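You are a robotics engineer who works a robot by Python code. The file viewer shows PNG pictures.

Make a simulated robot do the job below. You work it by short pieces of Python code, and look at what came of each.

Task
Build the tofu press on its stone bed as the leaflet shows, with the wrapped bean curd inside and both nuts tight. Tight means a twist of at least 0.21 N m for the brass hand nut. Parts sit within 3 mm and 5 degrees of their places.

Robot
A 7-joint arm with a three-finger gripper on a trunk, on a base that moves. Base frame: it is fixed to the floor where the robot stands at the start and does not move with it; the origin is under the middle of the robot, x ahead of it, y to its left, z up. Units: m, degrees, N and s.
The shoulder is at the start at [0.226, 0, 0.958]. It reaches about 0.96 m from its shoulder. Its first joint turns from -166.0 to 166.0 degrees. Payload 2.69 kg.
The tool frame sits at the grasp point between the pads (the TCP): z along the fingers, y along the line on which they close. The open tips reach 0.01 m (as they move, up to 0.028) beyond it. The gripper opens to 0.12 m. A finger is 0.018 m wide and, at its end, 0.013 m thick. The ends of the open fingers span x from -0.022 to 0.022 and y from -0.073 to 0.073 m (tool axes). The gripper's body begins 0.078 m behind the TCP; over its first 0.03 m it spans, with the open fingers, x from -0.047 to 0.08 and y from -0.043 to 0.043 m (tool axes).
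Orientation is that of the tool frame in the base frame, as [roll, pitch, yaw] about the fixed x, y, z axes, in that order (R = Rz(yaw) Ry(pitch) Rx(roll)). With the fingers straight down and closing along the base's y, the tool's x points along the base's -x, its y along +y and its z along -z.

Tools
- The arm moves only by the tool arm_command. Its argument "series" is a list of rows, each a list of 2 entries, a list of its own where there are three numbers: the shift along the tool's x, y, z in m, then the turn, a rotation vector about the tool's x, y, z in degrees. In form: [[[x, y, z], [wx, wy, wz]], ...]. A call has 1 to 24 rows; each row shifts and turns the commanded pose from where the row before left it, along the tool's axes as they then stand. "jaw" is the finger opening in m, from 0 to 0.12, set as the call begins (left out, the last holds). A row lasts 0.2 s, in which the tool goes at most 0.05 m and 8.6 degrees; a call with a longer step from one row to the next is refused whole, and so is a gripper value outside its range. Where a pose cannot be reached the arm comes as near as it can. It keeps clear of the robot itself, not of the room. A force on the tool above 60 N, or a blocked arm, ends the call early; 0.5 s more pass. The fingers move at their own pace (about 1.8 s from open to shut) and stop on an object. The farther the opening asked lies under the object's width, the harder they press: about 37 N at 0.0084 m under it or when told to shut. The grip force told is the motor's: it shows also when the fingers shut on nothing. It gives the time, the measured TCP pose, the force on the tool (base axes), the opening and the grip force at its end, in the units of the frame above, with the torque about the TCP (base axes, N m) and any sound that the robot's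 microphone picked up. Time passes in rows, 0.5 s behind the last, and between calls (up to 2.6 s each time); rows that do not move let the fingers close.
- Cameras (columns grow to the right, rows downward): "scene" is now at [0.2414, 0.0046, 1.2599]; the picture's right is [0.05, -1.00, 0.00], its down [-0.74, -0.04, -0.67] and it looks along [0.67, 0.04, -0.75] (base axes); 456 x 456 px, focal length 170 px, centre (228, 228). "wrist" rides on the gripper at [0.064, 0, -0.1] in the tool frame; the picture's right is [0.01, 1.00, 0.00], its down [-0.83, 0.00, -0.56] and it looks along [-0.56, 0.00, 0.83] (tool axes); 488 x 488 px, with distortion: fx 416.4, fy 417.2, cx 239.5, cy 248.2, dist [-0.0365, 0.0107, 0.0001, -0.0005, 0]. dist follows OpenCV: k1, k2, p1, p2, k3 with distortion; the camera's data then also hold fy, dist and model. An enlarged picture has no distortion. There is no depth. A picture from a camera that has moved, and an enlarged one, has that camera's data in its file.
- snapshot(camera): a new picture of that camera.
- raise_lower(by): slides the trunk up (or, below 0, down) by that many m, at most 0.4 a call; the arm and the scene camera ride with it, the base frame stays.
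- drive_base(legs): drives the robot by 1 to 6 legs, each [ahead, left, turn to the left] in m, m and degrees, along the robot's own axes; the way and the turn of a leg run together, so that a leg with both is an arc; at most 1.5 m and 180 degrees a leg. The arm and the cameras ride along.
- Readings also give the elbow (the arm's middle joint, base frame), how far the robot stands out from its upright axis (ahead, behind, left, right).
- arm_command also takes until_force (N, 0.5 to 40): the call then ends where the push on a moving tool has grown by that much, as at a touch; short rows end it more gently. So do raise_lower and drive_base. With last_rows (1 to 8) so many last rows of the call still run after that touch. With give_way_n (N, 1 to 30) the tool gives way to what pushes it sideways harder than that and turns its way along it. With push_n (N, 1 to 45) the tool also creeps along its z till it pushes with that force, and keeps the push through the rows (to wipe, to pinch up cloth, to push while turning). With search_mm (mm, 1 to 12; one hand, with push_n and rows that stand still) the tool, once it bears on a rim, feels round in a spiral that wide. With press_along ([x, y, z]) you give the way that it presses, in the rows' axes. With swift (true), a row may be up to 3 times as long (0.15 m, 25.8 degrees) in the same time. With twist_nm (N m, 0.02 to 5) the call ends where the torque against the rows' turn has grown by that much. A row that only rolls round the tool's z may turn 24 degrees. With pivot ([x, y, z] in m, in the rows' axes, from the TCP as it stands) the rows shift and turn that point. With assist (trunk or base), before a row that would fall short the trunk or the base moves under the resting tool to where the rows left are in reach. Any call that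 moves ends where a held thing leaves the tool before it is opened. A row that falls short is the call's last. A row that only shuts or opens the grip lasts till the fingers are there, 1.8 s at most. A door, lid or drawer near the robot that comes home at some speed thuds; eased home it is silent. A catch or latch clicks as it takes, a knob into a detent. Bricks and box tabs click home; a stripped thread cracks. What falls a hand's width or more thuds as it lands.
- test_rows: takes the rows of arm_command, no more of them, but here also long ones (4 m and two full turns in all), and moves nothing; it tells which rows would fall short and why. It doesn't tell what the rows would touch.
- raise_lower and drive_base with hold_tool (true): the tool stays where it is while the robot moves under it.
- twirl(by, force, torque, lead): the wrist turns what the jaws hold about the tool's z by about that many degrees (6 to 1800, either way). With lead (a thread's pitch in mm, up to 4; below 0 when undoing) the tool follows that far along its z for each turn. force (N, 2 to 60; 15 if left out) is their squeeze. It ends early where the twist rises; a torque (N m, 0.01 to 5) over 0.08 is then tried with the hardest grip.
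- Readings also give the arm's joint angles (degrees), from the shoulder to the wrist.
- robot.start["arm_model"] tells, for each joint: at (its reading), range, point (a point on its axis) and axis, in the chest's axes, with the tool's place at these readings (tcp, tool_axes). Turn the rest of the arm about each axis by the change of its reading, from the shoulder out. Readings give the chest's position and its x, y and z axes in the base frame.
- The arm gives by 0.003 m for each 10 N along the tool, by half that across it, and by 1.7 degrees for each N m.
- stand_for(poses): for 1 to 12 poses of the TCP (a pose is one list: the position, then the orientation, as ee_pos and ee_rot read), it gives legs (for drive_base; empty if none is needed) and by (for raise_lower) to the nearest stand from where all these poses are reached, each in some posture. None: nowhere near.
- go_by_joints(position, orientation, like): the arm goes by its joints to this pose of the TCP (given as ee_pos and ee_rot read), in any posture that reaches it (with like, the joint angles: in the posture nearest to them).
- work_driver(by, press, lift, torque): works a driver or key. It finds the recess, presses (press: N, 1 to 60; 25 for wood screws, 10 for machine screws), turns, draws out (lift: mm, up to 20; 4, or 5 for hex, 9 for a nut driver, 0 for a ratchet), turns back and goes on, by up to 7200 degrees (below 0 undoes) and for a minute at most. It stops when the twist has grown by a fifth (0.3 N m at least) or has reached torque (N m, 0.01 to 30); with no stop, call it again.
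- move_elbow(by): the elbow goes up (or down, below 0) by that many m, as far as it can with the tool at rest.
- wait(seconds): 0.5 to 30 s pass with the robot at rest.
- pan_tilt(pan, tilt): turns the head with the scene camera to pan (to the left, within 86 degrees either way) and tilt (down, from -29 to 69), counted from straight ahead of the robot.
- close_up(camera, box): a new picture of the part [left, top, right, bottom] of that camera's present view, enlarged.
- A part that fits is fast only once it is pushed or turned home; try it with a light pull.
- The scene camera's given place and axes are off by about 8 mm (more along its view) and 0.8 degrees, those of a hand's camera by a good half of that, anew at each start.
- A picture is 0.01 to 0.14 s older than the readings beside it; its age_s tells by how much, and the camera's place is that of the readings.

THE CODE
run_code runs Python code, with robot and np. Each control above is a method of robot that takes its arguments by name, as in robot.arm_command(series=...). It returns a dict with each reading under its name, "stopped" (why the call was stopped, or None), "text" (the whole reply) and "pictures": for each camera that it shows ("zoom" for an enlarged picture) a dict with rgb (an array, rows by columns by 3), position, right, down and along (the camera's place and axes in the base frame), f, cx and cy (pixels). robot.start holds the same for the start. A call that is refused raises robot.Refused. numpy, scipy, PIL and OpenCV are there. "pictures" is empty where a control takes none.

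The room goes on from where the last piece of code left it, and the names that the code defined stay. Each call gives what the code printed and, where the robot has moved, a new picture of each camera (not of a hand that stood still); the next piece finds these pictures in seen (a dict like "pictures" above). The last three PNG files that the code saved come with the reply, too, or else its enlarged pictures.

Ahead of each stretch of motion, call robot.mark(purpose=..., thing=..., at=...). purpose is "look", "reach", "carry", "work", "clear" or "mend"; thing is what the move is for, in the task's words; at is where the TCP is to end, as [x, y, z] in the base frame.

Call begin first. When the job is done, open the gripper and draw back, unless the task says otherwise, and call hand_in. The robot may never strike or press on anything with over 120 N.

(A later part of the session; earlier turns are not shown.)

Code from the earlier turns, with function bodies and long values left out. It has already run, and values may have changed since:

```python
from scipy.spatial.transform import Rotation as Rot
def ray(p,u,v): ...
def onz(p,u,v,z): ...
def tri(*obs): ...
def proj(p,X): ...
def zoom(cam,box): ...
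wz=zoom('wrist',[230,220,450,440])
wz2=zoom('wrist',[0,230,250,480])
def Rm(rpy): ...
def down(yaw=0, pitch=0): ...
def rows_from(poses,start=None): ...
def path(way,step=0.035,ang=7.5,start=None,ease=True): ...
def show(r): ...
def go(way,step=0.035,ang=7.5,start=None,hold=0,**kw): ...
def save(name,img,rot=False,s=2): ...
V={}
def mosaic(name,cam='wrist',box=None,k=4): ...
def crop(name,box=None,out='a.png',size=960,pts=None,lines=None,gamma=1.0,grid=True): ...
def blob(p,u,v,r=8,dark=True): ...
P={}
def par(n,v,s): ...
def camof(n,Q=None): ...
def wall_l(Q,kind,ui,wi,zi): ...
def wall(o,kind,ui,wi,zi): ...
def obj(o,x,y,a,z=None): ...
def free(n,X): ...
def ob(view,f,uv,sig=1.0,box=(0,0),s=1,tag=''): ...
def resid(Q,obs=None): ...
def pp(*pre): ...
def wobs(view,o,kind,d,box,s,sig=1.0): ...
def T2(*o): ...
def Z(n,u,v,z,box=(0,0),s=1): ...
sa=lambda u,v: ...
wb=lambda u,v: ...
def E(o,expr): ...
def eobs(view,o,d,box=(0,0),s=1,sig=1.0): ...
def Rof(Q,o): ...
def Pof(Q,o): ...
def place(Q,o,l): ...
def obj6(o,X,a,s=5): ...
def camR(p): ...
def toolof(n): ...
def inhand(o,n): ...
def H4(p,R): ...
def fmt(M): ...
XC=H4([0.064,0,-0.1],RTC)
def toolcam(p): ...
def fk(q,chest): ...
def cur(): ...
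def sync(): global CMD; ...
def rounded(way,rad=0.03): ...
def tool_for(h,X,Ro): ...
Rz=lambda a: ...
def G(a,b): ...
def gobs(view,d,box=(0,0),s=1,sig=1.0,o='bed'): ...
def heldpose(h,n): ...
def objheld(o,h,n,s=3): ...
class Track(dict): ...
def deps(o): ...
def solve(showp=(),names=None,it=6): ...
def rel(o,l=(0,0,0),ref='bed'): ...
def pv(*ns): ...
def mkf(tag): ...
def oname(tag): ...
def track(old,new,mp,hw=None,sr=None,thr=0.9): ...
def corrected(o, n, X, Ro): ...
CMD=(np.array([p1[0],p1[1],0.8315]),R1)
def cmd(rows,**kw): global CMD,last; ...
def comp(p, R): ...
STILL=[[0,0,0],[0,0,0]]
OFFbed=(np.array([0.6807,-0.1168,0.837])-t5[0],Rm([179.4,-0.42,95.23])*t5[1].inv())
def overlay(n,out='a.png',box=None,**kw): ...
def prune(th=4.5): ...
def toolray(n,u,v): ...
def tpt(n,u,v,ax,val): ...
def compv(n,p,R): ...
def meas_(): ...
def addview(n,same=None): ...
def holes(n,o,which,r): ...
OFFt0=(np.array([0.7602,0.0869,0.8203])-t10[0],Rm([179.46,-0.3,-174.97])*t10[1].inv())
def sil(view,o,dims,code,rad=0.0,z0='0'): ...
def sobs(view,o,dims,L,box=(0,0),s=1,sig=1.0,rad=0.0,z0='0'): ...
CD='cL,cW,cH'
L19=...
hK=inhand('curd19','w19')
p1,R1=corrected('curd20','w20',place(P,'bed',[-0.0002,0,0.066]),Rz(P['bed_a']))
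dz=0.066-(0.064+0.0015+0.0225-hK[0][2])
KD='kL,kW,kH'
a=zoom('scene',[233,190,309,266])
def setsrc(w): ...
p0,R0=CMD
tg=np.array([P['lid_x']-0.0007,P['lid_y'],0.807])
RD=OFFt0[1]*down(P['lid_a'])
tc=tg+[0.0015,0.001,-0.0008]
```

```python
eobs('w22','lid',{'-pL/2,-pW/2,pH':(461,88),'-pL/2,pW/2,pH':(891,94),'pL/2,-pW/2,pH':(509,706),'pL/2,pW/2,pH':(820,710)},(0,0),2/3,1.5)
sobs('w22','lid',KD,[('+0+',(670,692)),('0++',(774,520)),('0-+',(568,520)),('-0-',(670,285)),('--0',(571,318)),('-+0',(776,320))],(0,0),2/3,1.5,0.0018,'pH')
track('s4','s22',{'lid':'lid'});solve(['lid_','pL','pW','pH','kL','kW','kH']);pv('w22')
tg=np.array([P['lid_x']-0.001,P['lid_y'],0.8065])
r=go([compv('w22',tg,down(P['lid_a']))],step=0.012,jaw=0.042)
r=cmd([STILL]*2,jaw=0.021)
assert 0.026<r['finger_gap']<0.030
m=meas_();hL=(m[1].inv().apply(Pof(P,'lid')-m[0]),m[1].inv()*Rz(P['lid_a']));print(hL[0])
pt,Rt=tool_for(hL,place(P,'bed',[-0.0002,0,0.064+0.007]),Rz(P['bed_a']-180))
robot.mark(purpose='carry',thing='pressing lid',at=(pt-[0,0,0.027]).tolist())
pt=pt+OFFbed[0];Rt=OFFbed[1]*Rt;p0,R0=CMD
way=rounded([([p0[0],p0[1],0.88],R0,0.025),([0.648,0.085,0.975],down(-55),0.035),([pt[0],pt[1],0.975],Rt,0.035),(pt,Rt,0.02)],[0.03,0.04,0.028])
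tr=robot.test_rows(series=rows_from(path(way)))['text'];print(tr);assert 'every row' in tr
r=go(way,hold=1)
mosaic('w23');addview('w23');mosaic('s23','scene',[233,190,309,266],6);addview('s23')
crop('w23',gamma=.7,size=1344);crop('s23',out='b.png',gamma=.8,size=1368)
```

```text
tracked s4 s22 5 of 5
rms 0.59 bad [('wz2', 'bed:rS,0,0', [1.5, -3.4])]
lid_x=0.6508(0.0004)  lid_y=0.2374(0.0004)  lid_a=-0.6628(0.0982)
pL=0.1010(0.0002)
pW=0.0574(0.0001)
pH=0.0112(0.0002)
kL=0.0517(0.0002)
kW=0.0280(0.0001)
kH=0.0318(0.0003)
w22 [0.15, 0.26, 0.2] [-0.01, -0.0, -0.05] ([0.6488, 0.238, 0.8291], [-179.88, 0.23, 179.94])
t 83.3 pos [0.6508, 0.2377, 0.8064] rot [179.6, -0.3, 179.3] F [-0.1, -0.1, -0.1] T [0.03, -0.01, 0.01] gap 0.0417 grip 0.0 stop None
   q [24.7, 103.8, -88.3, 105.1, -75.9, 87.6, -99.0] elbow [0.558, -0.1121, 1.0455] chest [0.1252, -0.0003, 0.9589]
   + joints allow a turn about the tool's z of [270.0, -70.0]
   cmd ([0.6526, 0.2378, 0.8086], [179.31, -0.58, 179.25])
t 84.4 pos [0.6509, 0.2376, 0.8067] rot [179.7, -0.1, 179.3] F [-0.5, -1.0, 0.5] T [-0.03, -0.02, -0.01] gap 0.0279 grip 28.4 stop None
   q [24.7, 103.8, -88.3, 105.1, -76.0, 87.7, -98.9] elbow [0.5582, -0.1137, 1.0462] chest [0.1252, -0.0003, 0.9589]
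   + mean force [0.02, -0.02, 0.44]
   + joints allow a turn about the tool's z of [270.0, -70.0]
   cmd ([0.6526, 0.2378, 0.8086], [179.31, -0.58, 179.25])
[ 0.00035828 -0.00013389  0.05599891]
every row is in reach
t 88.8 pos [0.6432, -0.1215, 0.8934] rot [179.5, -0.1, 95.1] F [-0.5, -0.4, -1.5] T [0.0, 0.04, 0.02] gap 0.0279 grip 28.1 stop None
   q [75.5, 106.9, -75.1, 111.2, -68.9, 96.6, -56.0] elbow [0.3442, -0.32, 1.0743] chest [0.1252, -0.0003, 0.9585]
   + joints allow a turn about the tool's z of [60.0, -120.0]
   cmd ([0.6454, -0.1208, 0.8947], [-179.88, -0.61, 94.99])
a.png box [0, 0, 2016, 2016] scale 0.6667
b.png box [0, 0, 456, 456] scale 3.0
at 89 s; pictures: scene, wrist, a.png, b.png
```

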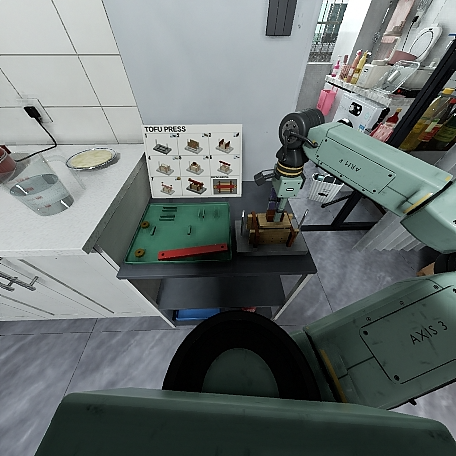

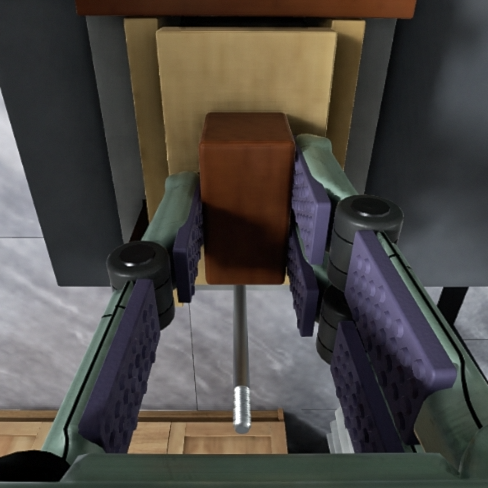

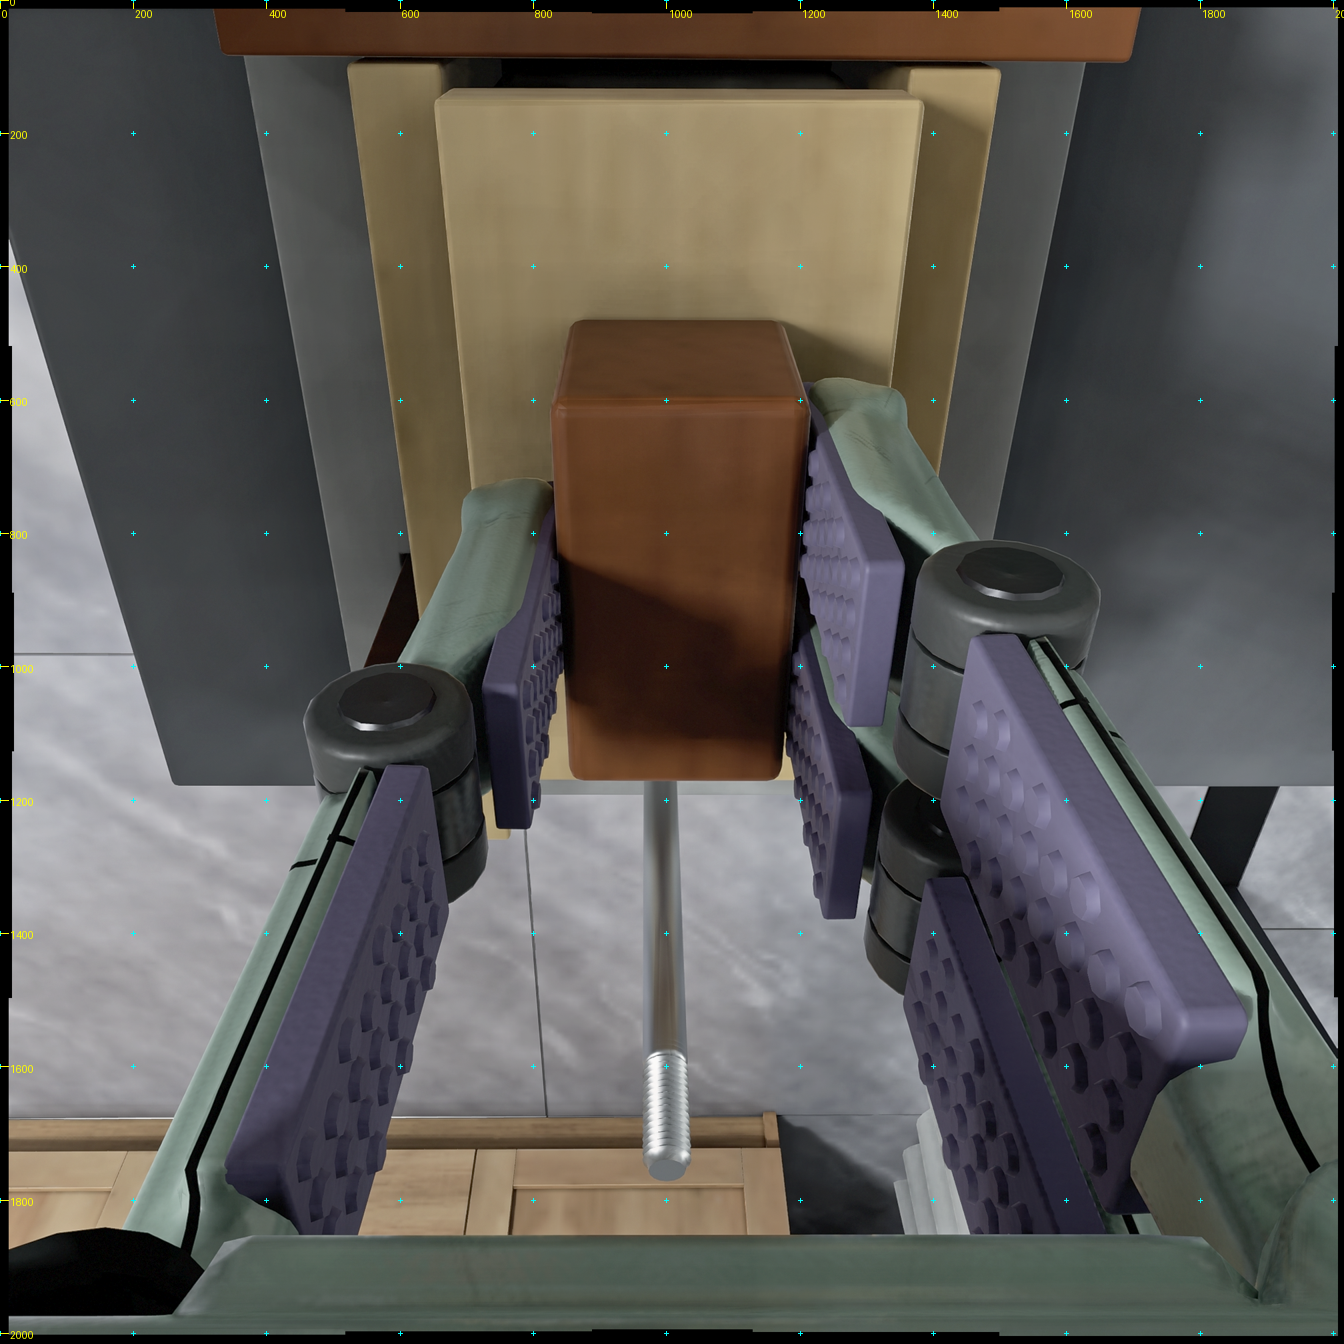

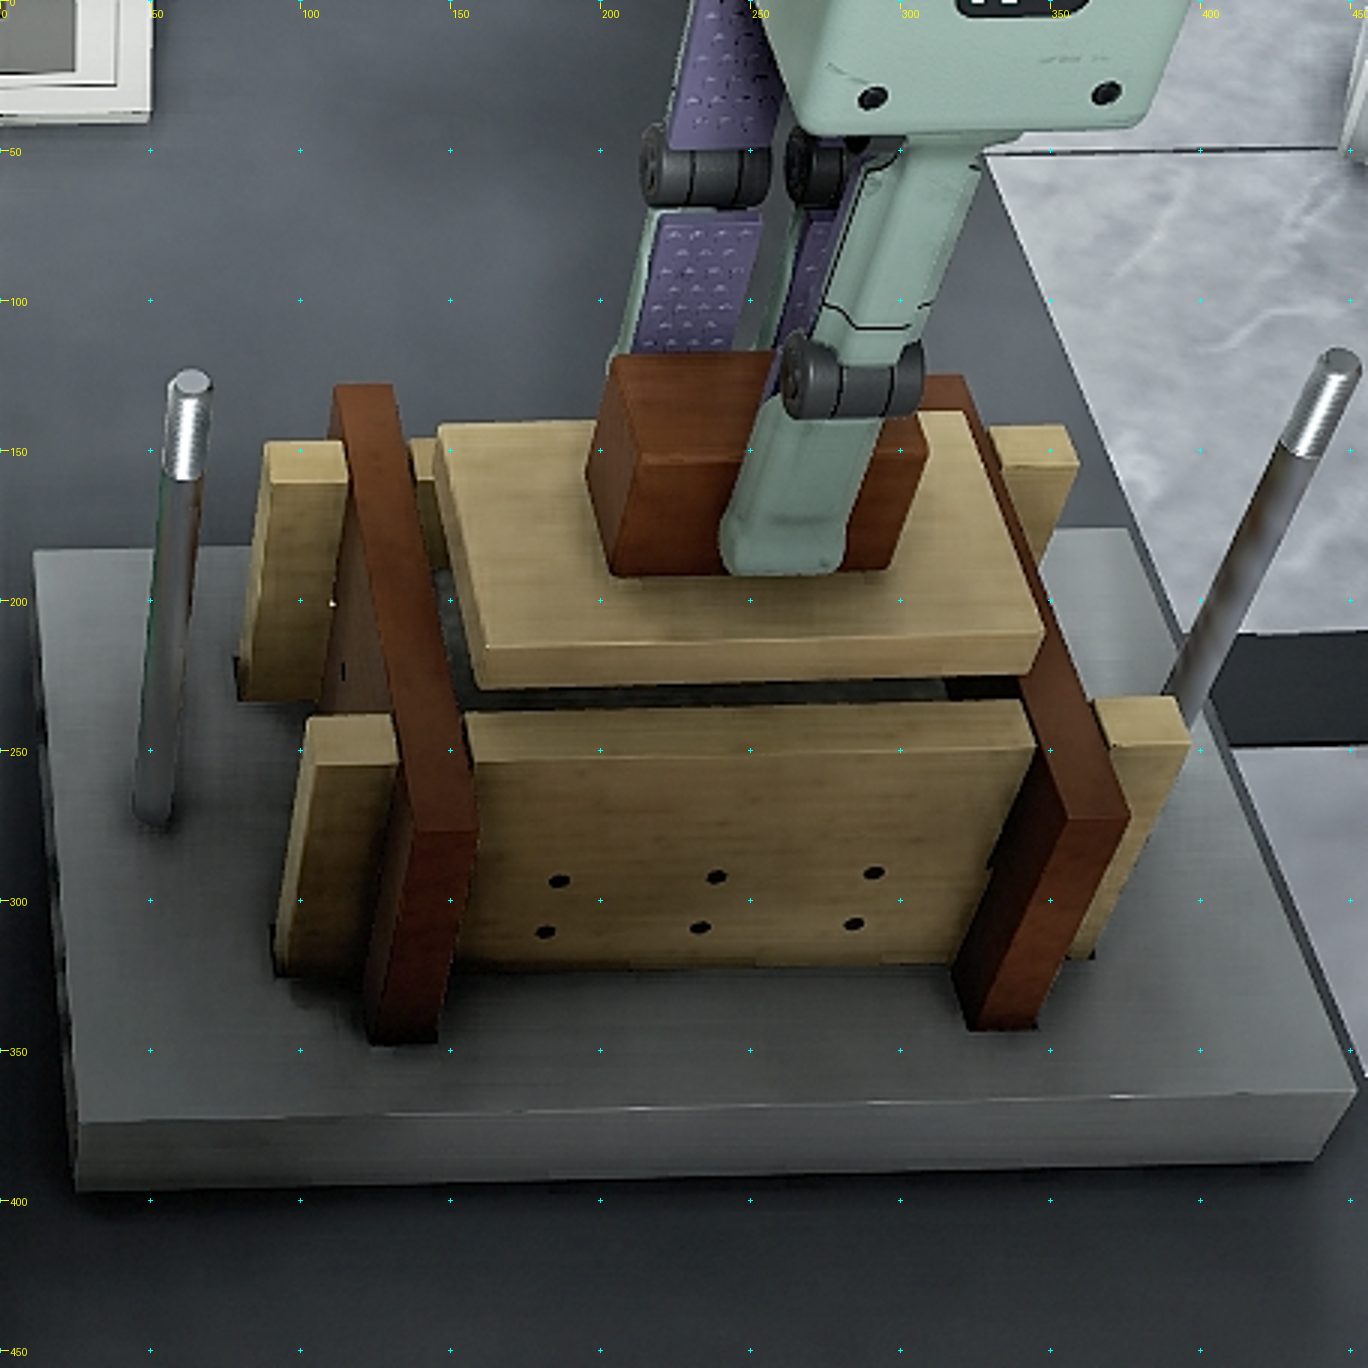

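```python
objheld('lid23',hL,'w23')
eobs('w23','lid23',{'-pL/2,-pW/2,pH':(434,99),'-pL/2,pW/2,pH':(925,101),'(pL/2,0,pH),(pL/2,.02,pH)':(555,780)},(0,0),2/3,1.5)
sobs('w23','lid23',KD,[('+0+',(670,780)),('0++',(803,500)),('0-+',(553,440)),('-0-',(670,320)),('--0',(561,360)),('-+0',(795,360))],(0,0),2/3,1.5,0.0018,'pH')
wobs('w23','Cf','e',{(-3,-1,2):(221,54),(3,-1,2):(1130,62)},(0,0),2/3,1.5)
wobs('w23','Bg','l',{(1,1,2):(347,63),(1,-1,2):(439,63),(-3,-1,2):(511,839)},(0,0),2/3,1.5);wobs('w23','Af','l',{(1,1,2):(909,68),(1,-1,2):(1001,68)},(0,0),2/3,1.5)
eobs('w23','bed',[('-rS,0,rH',(667,1170)),('(0,bW/2,0),(.05,bW/2,0)',(244,60)),('(0,bW/2,0),(.05,bW/2,0)',(351,665)),('(0,-bW/2,0),(.05,-bW/2,0)',(1085,66)),('(0,-bW/2,0),(.05,-bW/2,0)',(993,538))],s=2/3,sig=1.5)
eobs('s23','lid23',{'-pL/2,pW/2,pH':(439,424),'pL/2,pW/2,pH':(964,410),'-pL/2,-pW/2,pH':(486,647),'pL/2,-pW/2,pH':(1046,630),'-pL/2,-pW/2,0':(478,690),'pL/2,-pW/2,0':(1028,674)},(0,0),3,.6)
wobs('s23','Cf','e',{(-3,1,2):(413,831),(-3,-1,2):(480,830),(3,1,2):(335,385),(3,-1,2):(393,384)},(0,0),3,.6)
track('s15','s23',{'bed':'bed','Af':'Af','Bg':'Bg','Df':'Df'});solve();prune();solve()
hL=inhand('lid23','w23');d,rv=rel('lid23',(0,0,0.064));pv('w23')
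assert np.abs(d[:2]).max()<0.003
p1,R1=corrected('lid23','w23',place(P,'bed',[-0.0002,0,0.066]),Rz(P['bed_a']-180))
r=go([(p1,R1,0.0015),(p1-[0,0,0.016],R1,0.004),(p1-[0,0,0.0228],R1,0.002)],until_force=6,hold=1)
a=zoom('scene',[233,190,309,266]);save('a.png',a['rgb'])
```

```text
tracked s15 s23 19 of 31
rms 0.59 bad [('wz2', 'bed:rS,0,0', [1.5, -3.4])]
pruned 0
rms 0.59 bad [('wz2', 'bed:rS,0,0', [1.5, -3.4])]
lid23 in hand [-0.0006 -0.      0.0569] axes [[-1.0, -0.0025, -0.0089], [-0.0025, 1.0, 0.0002], [0.0089, 0.0002, -1.0]]
lid23 rel mm [-1.71 -0.46  5.08] deg [   0.49   -0.37 -179.8 ]
w23 [0.25, 0.29, -0.68] [-0.01, -0.03, 0.05] ([0.6428, -0.1212, 0.8951], [179.5, -0.14, 95.1])
t 91.4 pos [0.6428, -0.1194, 0.871] rot [-179.8, -0.1, 94.6] F [0.4, 0.6, 3.8] T [0.02, 0.09, -0.03] gap 0.0279 grip 28.7 stop None
   q [75.1, 105.5, -77.5, 112.4, -70.6, 95.1, -54.8] elbow [0.3471, -0.3242, 1.0627] chest [0.1251, -0.0002, 0.9586]
   + joints allow a turn about the tool's z of [80.0, -120.0]
   cmd ([0.6453, -0.1196, 0.8688], [-179.39, -0.97, 94.78])
at 91 s; pictures: scene, wrist, a.png
```

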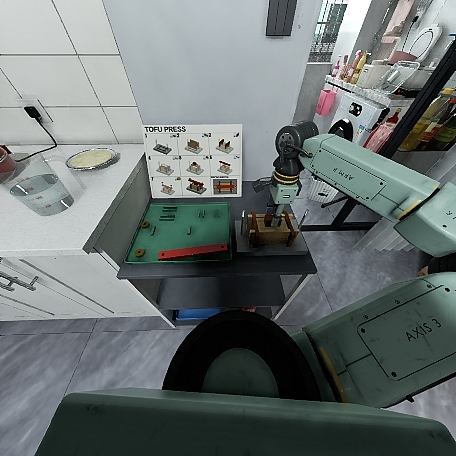

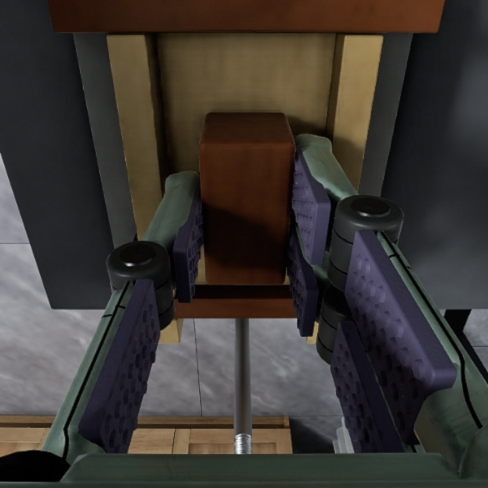

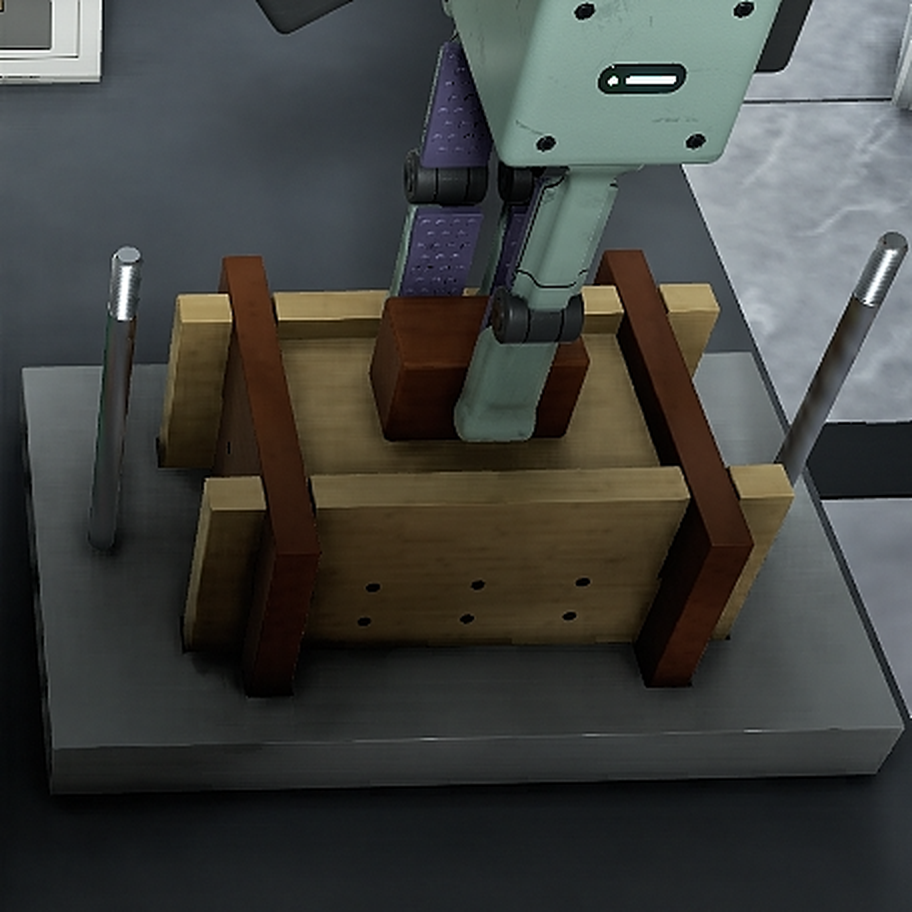

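```python
obj('bar',0.555,0.14,103)
for n,v in dict(xL=.232,xW=.03,xH=.014,xS=.102).items(): par(n,v,0.02)
eobs('s4','bar',{'xL/2,-xW/2,xH':(428,196),'xL/2,xW/2,xH':(414,305),'-xL/2,-xW/2,xH':(1445,68),'-xL/2,xW/2,xH':(1464,168),'xS,0,xH':(492,241),'-xS,0,xH':(1387,126),'(0,xW/2,0),(.05,xW/2,0)':(700,302)},(60,740),2.5,.6)
eobs('wz','bar',{'xS,0,xH':blob(wz,161,68,15),'xL/2,-xW/2,xH':(200,89)},sig=.7)
eobs('wz2','bar',{'-xS,0,xH':blob(wz2,211,106,13)},sig=.7)
eobs('w18','bar',{'-xL/2,-xW/2,xH':(300,189),'(0,-xW/2,xH),(.05,-xW/2,xH)':(810,16)},s=2/3,sig=1.5)
eobs('w19','bar',{'-xL/2,-xW/2,xH':(257,228),'(0,-xW/2,xH),(.05,-xW/2,xH)':(875,14)},s=2/3,sig=1.5)
eobs('w15','bar',{'-xL/2,-xW/2,xH':(1168,146),'-xS,0,xH':(1260.5,50)},s=2/3,sig=1.5)
solve(['bar_','xL','xW','xH','xS','rS','rH','rT'])
zt=P['tray_z']+P['xH']
print('hole dia',np.linalg.norm(Z('w19',274,45,zt,s=2/3)-Z('w19',366,58,zt,s=2/3)))
zr=P['bed_z']+P['rH'];print('rod tip dia',np.linalg.norm(Z('w16',1144,778,zr,s=2/3)-Z('w16',1210,774,zr,s=2/3)),'rod',np.linalg.norm(Z('w16',889,367,P['bed_z'],s=2/3)-Z('w16',932,367,P['bed_z'],s=2/3)))
crop('w1',[1600,280,2016,600],'a.png',gamma=.7,size=1248);crop('s22',[190,170,330,420],'b.png',gamma=.8,size=1250);crop('wz',[290,20,410,310],'c.png',size=1160)
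```

```text
rms 0.59 bad [('wz2', 'bed:rS,0,0', [1.4, -3.3])]
bar_x=0.5609(0.0003)  bar_y=0.1474(0.0003)  bar_a=102.0231(0.0790)
xL=0.2355(0.0003)
xW=0.0297(0.0002)
xH=0.0131(0.0003)
xS=0.1021(0.0002)
rS=0.1021(0.0001)
rH=0.1194(0.0002)
rT=0.0986(0.0003)
hole dia 0.010141498903022171
rod tip dia 0.006067124524847007 rod 0.007831347265956223
a.png box [1600, 280, 2016, 600] scale 3.0
b.png box [190, 170, 330, 420] scale 5.0
c.png box [290, 20, 410, 310] scale 4.0
at 91 s; pictures: a.png, b.png, c.png
```

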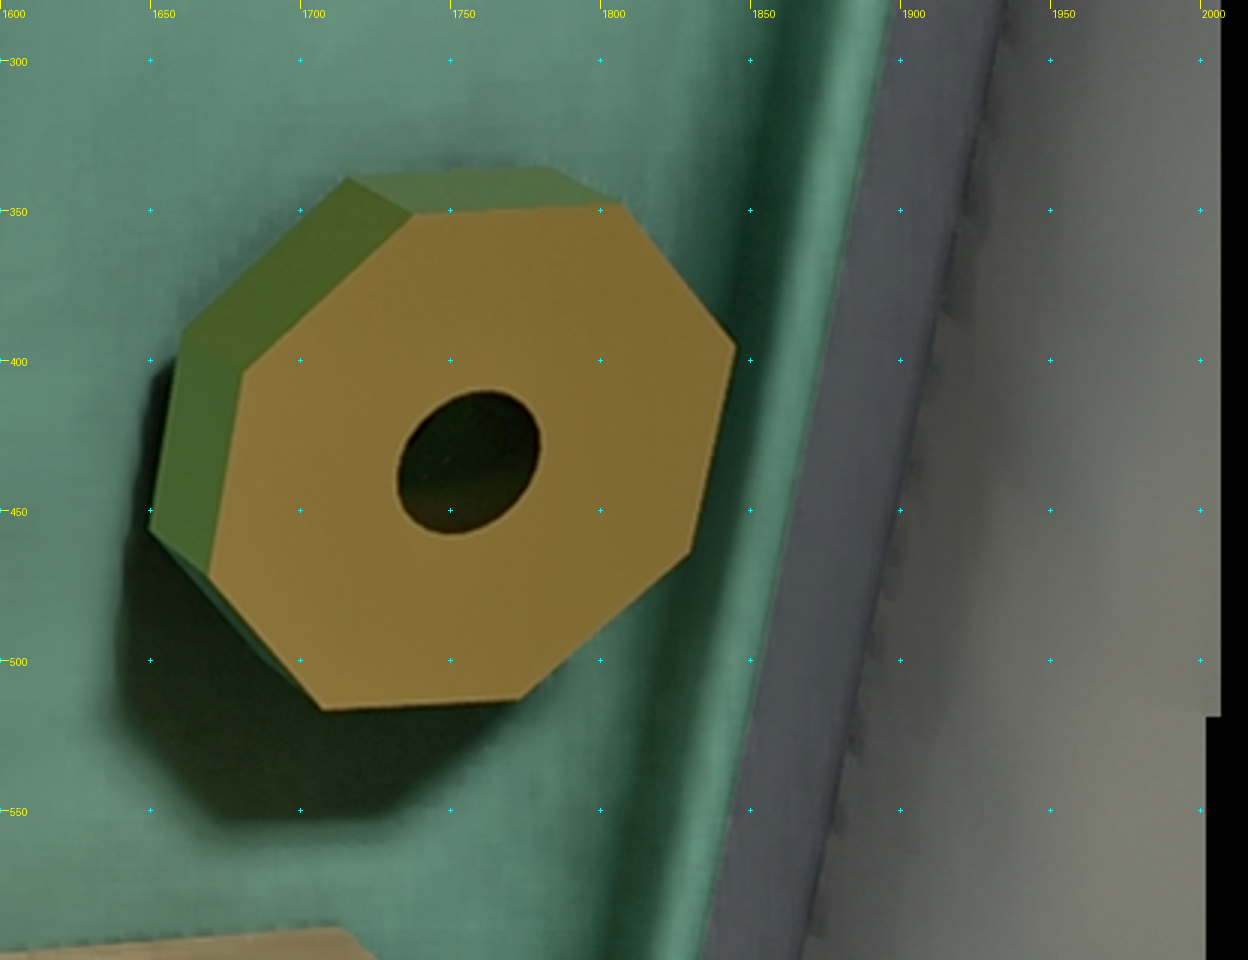

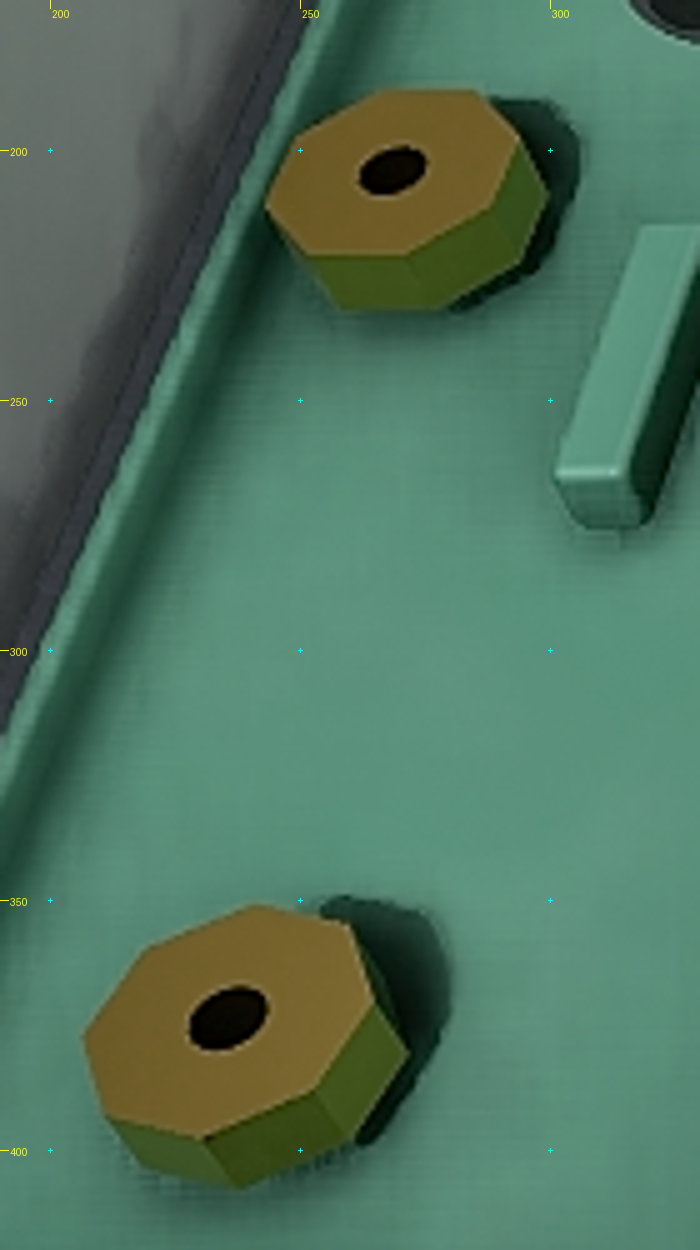

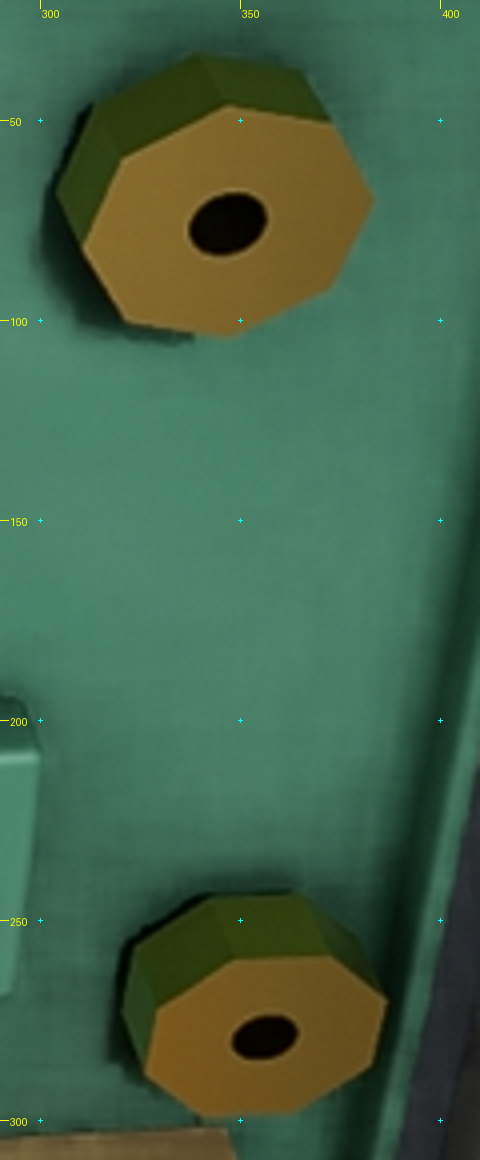

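```python
obj('nutF',0.676,0.364,3);obj('nutN',0.547,0.331,28);par('nR',0.0165,0.01);par('nH',0.013,0.01)
def nobs(view,o,top=(),bot=(),box=(0,0),s=1,sig=1.0,hole=None):
    c=camof(view)
    for pts,z in ((top,'nH'),(bot,'0')):
        es=['%.5f*nR,%.5f*nR,%s'%(np.cos(a),np.sin(a),z) for a in np.radians(22.5+45*np.arange(8))]
        q=np.array([proj(c,E(o,e)(P))[0] for e in es])
        if hole is not None: q+=np.array(hole)/s+box-proj(c,E(o,'0,0,nH')(P))[0]
        for uv in pts: eobs(view,o,{es[np.linalg.norm(q-(np.array(uv)/s+box),axis=1).argmin()]:uv},box,s,sig)
    if hole is not None: eobs(view,o,{'0,0,nH':hole},box,s,sig)
nobs('w1','nutF',[(414,214),(624,202),(737,345),(691,552),(521,699),(323,711),(208,577),(244,373)],[(348,177),(549,165),(183,332),(149,528)],(1600,280),3,1,(469,462))
nobs('s22','nutF',[(385,90),(476,89),(519,137),(489,208),(400,255),(306,255),(264,207),(298,138)],[(342,310),(437,310),(520,262),(548,193)],(190,170),5,.5,(393,170))
nobs('s22','nutN',[(255,904),(348,924),(373,1001),(312,1091),(203,1137),(106,1115),(82,1037),(147,948)],[(143,1167),(240,1190),(352,1142),(408,1052)],(190,170),5,.5,(228,1018))
nobs('wz','nutN',[(228,105),(332,124),(375,201),(331,290),(229,339),(126,321),(83,247),(123,158)],[(198,53),(302,70),(95,104),(55,192)],(290,20),4,.6,(228,223))
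nobs('wz','nutF',[(237,960),(331,955),(389,1002),(372,1067),(293,1113),(203,1117),(144,1073),(157,1010)],[],(290,20),4,.6,(265,1037))
solve(['nutF_','nutN_','nR','nH'])
for z in (0.752,0.756,0.76): print('rim',Z('s4',930,327,z,(60,740),2.5))
print('table edge',Z('w1',1002,0,0.7453,(1600,280),3),Z('w1',800,958,0.7453,(1600,280),3),Z('s22',240,930,0.7453,s=2),Z('s22',195,1041,0.7453,s=2),Z('s22',560,180,0.7453,s=2))
print('tray rim outer',Z('w1',888,0,0.754,(1600,280),3))
crop('w23',[940,1540,1060,1800],'a.png',size=1040);crop('w1',[1600,1000,2016,2016],'b.png',gamma=.7,size=1016);crop('W0',[280,20,488,228],'c.png',size=832)
```

```text
rms 0.67 bad [('wz', 'nutF:-0.38268*nR,0.92388*nR,nH', [-0.6, -3.3]), ('wz', 'nutF:0.38268*nR,0.92388*nR,nH', [-0.2, -3.3])]
nutF_x=0.6745(0.0005)  nutF_y=0.3621(0.0004)  nutF_a=2.8725(0.1797)
nutN_x=0.5444(0.0004)  nutN_y=0.3310(0.0004)  nutN_a=34.1045(0.2378)
nR=0.0161(0.0000)
nH=0.0119(0.0001)
rim [0.5293 0.1473 0.752 ]
rim [0.527  0.1462 0.756 ]
rim [0.5247 0.1451 0.76  ]
table edge [0.6505 0.3956 0.7453] [0.7118 0.4008 0.7453] [0.4923 0.3813 0.7453] [0.4598 0.3778 0.7453] [0.8048 0.4097 0.7453]
tray rim outer [0.649  0.3841 0.754 ]
a.png box [940, 1540, 1060, 1800] scale 4.0
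b.png box [1600, 1000, 2016, 2016] scale 1.0
c.png box [280, 20, 488, 228] scale 4.0
at 91 s; pictures: a.png, b.png, c.png
```

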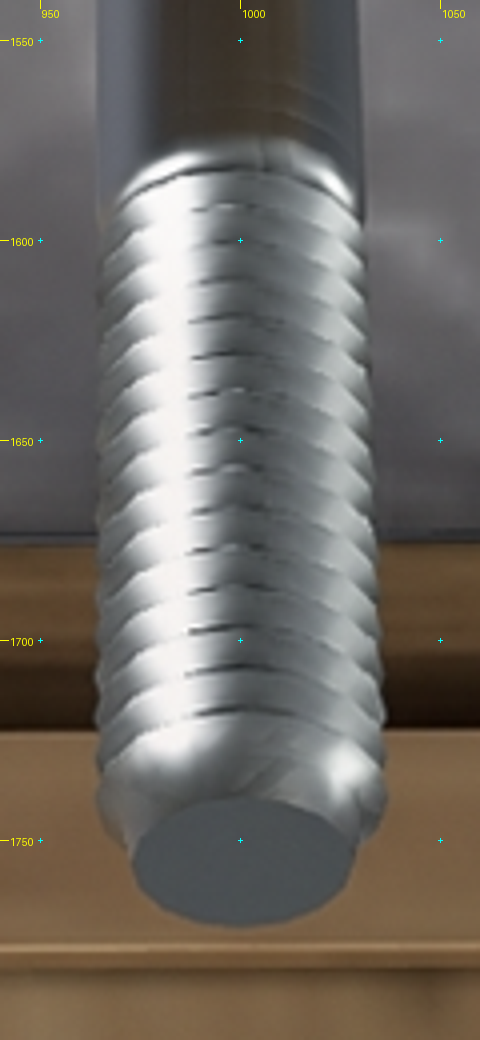

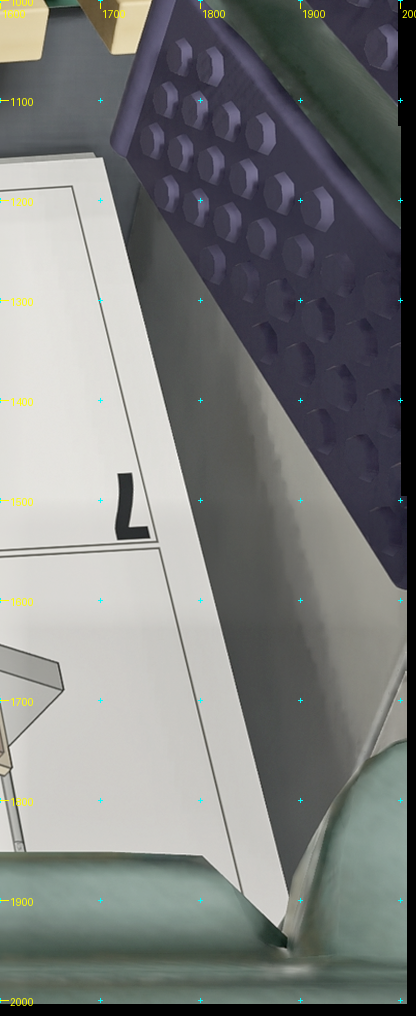

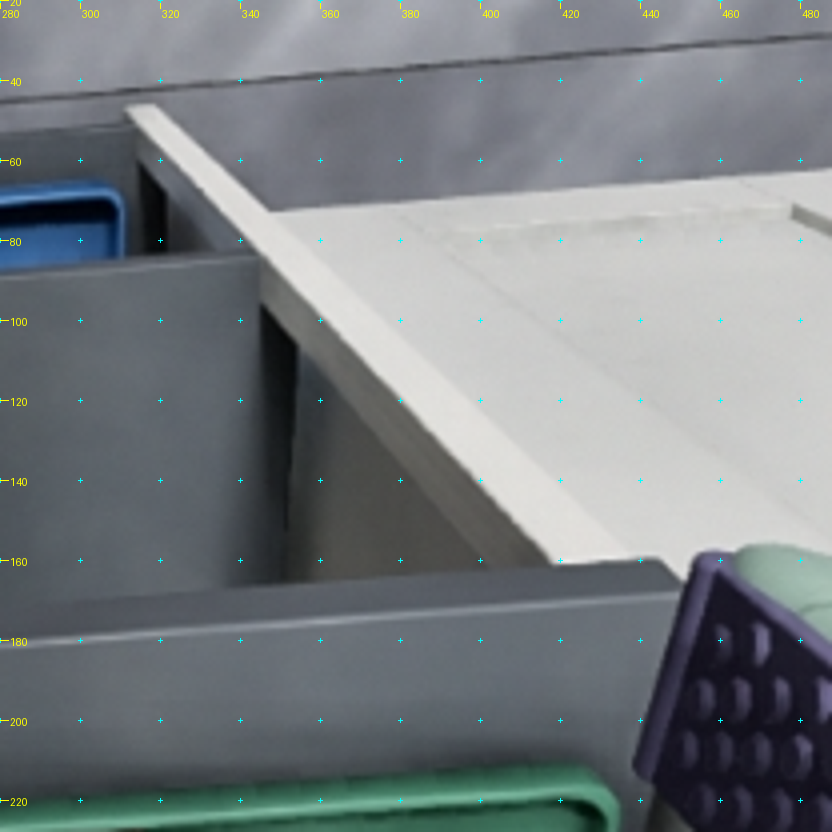

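```python
robot.mark(purpose='clear',thing='pressing lid',at=CMD[0].tolist())
r=cmd([STILL]*2,jaw=0.037)
p0,R0=CMD;tg=np.array([P['bar_x'],P['bar_y'],0.786]);RD=down(P['bar_a']-180);tc=tg+[0.002,0,0]
robot.mark(purpose='reach',thing='red cross bar',at=tg.tolist())
r=go(rounded([([p0[0],p0[1],0.952],R0,0.028),([0.595,0.04,0.952],RD,0.04),([tc[0],tc[1],0.90],RD,0.035),(tc+[0,0,0.02],RD,0.022)],[0.025,0.04,0.025]))
mosaic('w24');addview('w24');crop('w24',gamma=.7,size=1344)
mosaic('s24','scene',[150,200,310,276],6);addview('s24');crop('s24',out='b.png',gamma=.8,size=1440)
```

```text
t 92.6 pos [0.6428, -0.1193, 0.8711] rot [-179.9, -0.1, 94.6] F [0.8, -0.3, 0.1] T [0.02, 0.0, -0.04] gap 0.0371 grip 0.0 stop None
   q [75.2, 105.5, -77.5, 112.5, -70.6, 95.1, -54.8] elbow [0.3473, -0.3271, 1.0624] chest [0.1252, -0.0003, 0.9585]
   + mean force [0.1, -0.04, 0.46]
   + joints allow a turn about the tool's z of [80.0, -120.0]
   cmd ([0.6453, -0.1196, 0.8688], [-179.39, -0.97, 94.78])
t 96.3 pos [0.5613, 0.1475, 0.8026] rot [179.7, 0.9, 101.8] F [-0.7, -0.4, -0.2] T [0.0, 0.03, -0.02] gap 0.0371 grip 0.0 stop None
   q [42.4, 104.3, -82.9, 129.0, -75.0, 87.0, -14.8] elbow [0.505, -0.2102, 1.0518] chest [0.1264, -0.0002, 0.958]
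   + joints allow a turn about the tool's z of [190.0, -160.0]
   cmd ([0.5629, 0.1473, 0.806], [180.0, 0.0, 102.05])
a.png box [0, 0, 2016, 2016] scale 0.6667
b.png box [0, 0, 960, 456] scale 1.5
at 96 s; pictures: scene, wrist, a.png, b.png
```

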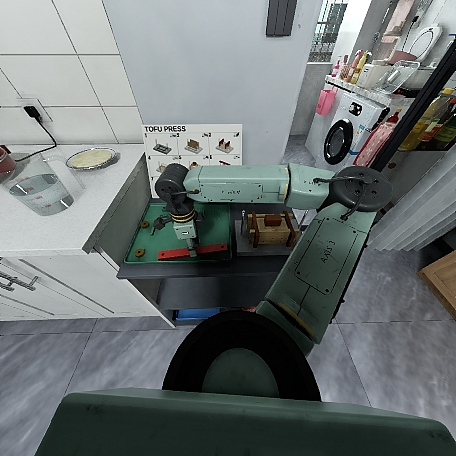

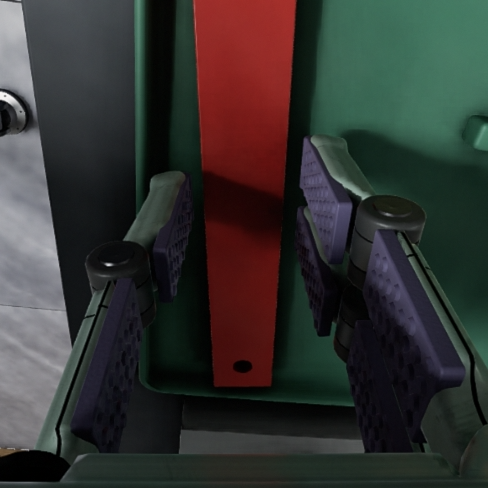

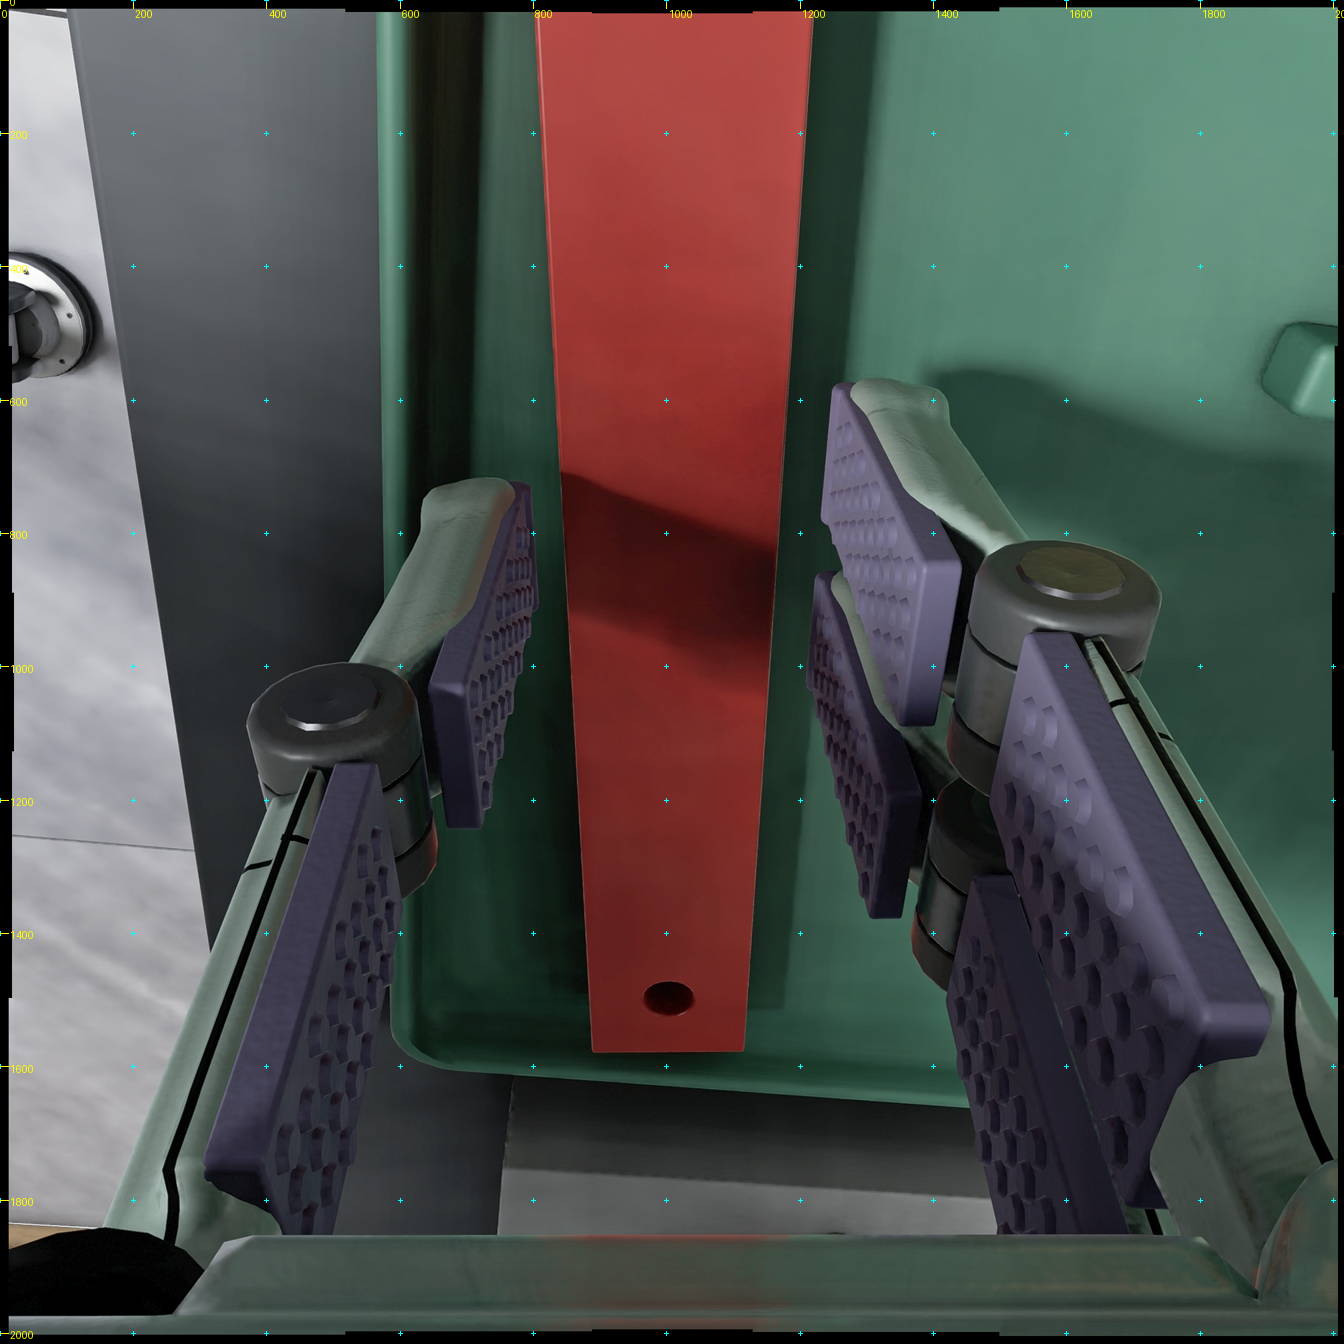

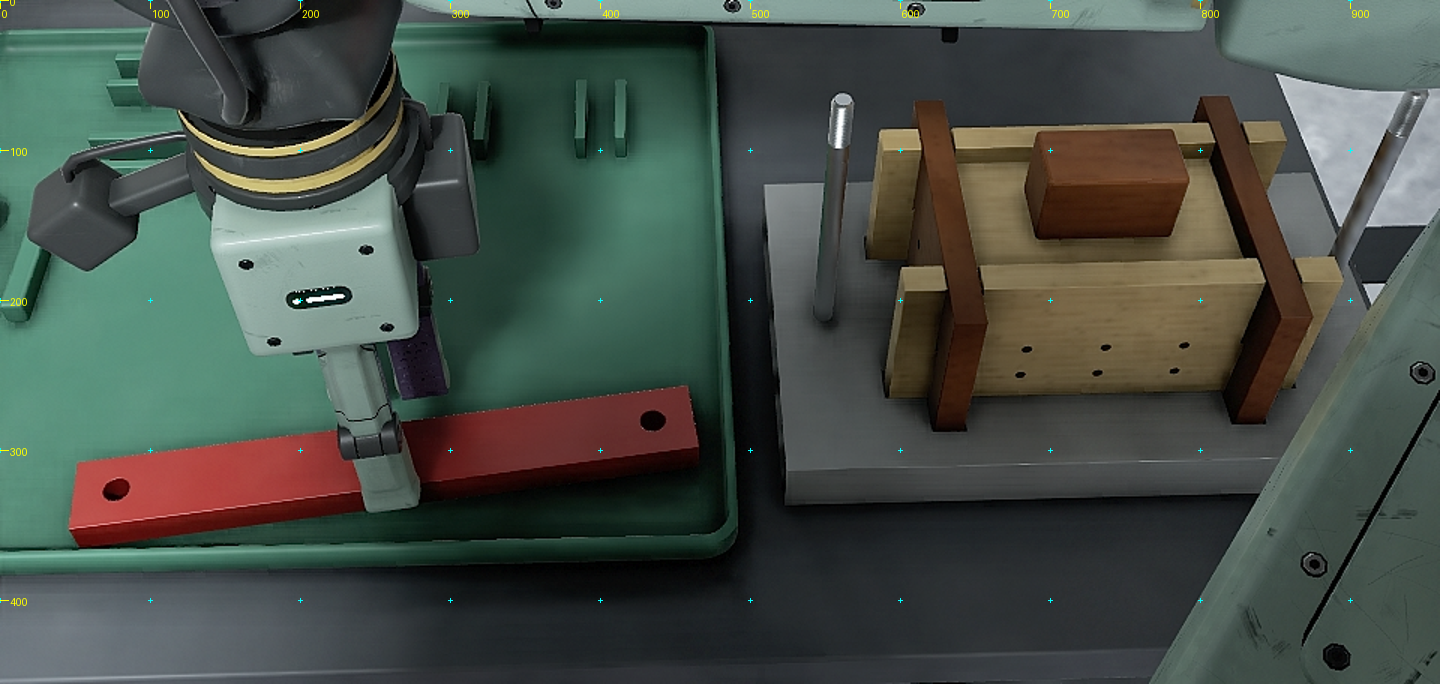

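```python
eobs('w24','bar',[('-xL/2,-xW/2,xH',(744,1051)),('-xL/2,xW/2,xH',(592,1053)),('-xS,0,xH',(668.5,999)),('(0,-xW/2,xH),(.05,-xW/2,xH)',(813,15)),('(0,xW/2,xH),(.05,xW/2,xH)',(535,15))],s=2/3,sig=1.5)
solve(['bar_']);pv('w24');inhand('bar','w24')
tg=place(P,'bar',[0.001,0,0]);tg[2]=0.786
r=go([compv('w24',tg+[0,0,0.011],down(P['bar_a']-180))+(0.004,),compv('w24',tg,down(P['bar_a']-180))+(0.005,)],until_force=5,hold=1)
assert not r['stopped']
r=cmd([STILL]*2,jaw=0.02)
mosaic('w25');addview('w25');crop('w25',gamma=.7,size=1344)
```

```text
rms 0.67 bad [('wz', 'nutF:-0.38268*nR,0.92388*nR,nH', [-0.6, -3.3]), ('wz', 'nutF:0.38268*nR,0.92388*nR,nH', [-0.2, -3.3])]
bar_x=0.5609(0.0003)  bar_y=0.1474(0.0003)  bar_a=102.0352(0.0741)
w24 [0.1, 0.11, 0.23] [-0.01, 0.06, -0.04] ([0.5612, 0.147, 0.8033], [179.67, 0.78, 101.85])
bar in hand [ 0.0011 -0.0005  0.0533] axes [[0.9999, -0.0031, -0.0137], [-0.0032, -1.0, -0.0057], [-0.0137, 0.0057, -0.9999]]
t 97.7 pos [0.5609, 0.1471, 0.7867] rot [-180.0, 0.2, 102.2] F [1.1, -0.1, 0.1] T [0.02, 0.01, 0.02] gap 0.0371 grip 0.1 stop None
   q [42.2, 102.9, -85.2, 129.4, -77.0, 85.6, -15.1] elbow [0.5094, -0.2097, 1.0442] chest [0.1264, -0.0002, 0.958]
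   + joints allow a turn about the tool's z of [190.0, -160.0]
   cmd ([0.5624, 0.1486, 0.7887], [-179.67, -0.78, 102.23])
t 98.9 pos [0.5609, 0.147, 0.7867] rot [179.9, -0.3, 102.3] F [-0.4, -0.1, 0.5] T [-0.02, 0.01, -0.02] gap 0.0301 grip 33.2 stop None
   q [42.6, 102.7, -85.1, 129.6, -77.1, 85.4, -15.3] elbow [0.5065, -0.2112, 1.0422] chest [0.1264, -0.0002, 0.958]
   + mean force [0.03, -0.16, 0.11]
   + joints allow a turn about the tool's z of [190.0, -160.0]
   cmd ([0.5624, 0.1486, 0.7887], [-179.67, -0.78, 102.23])
a.png box [0, 0, 2016, 2016] scale 0.6667
at 99 s; pictures: scene, wrist, a.png
```

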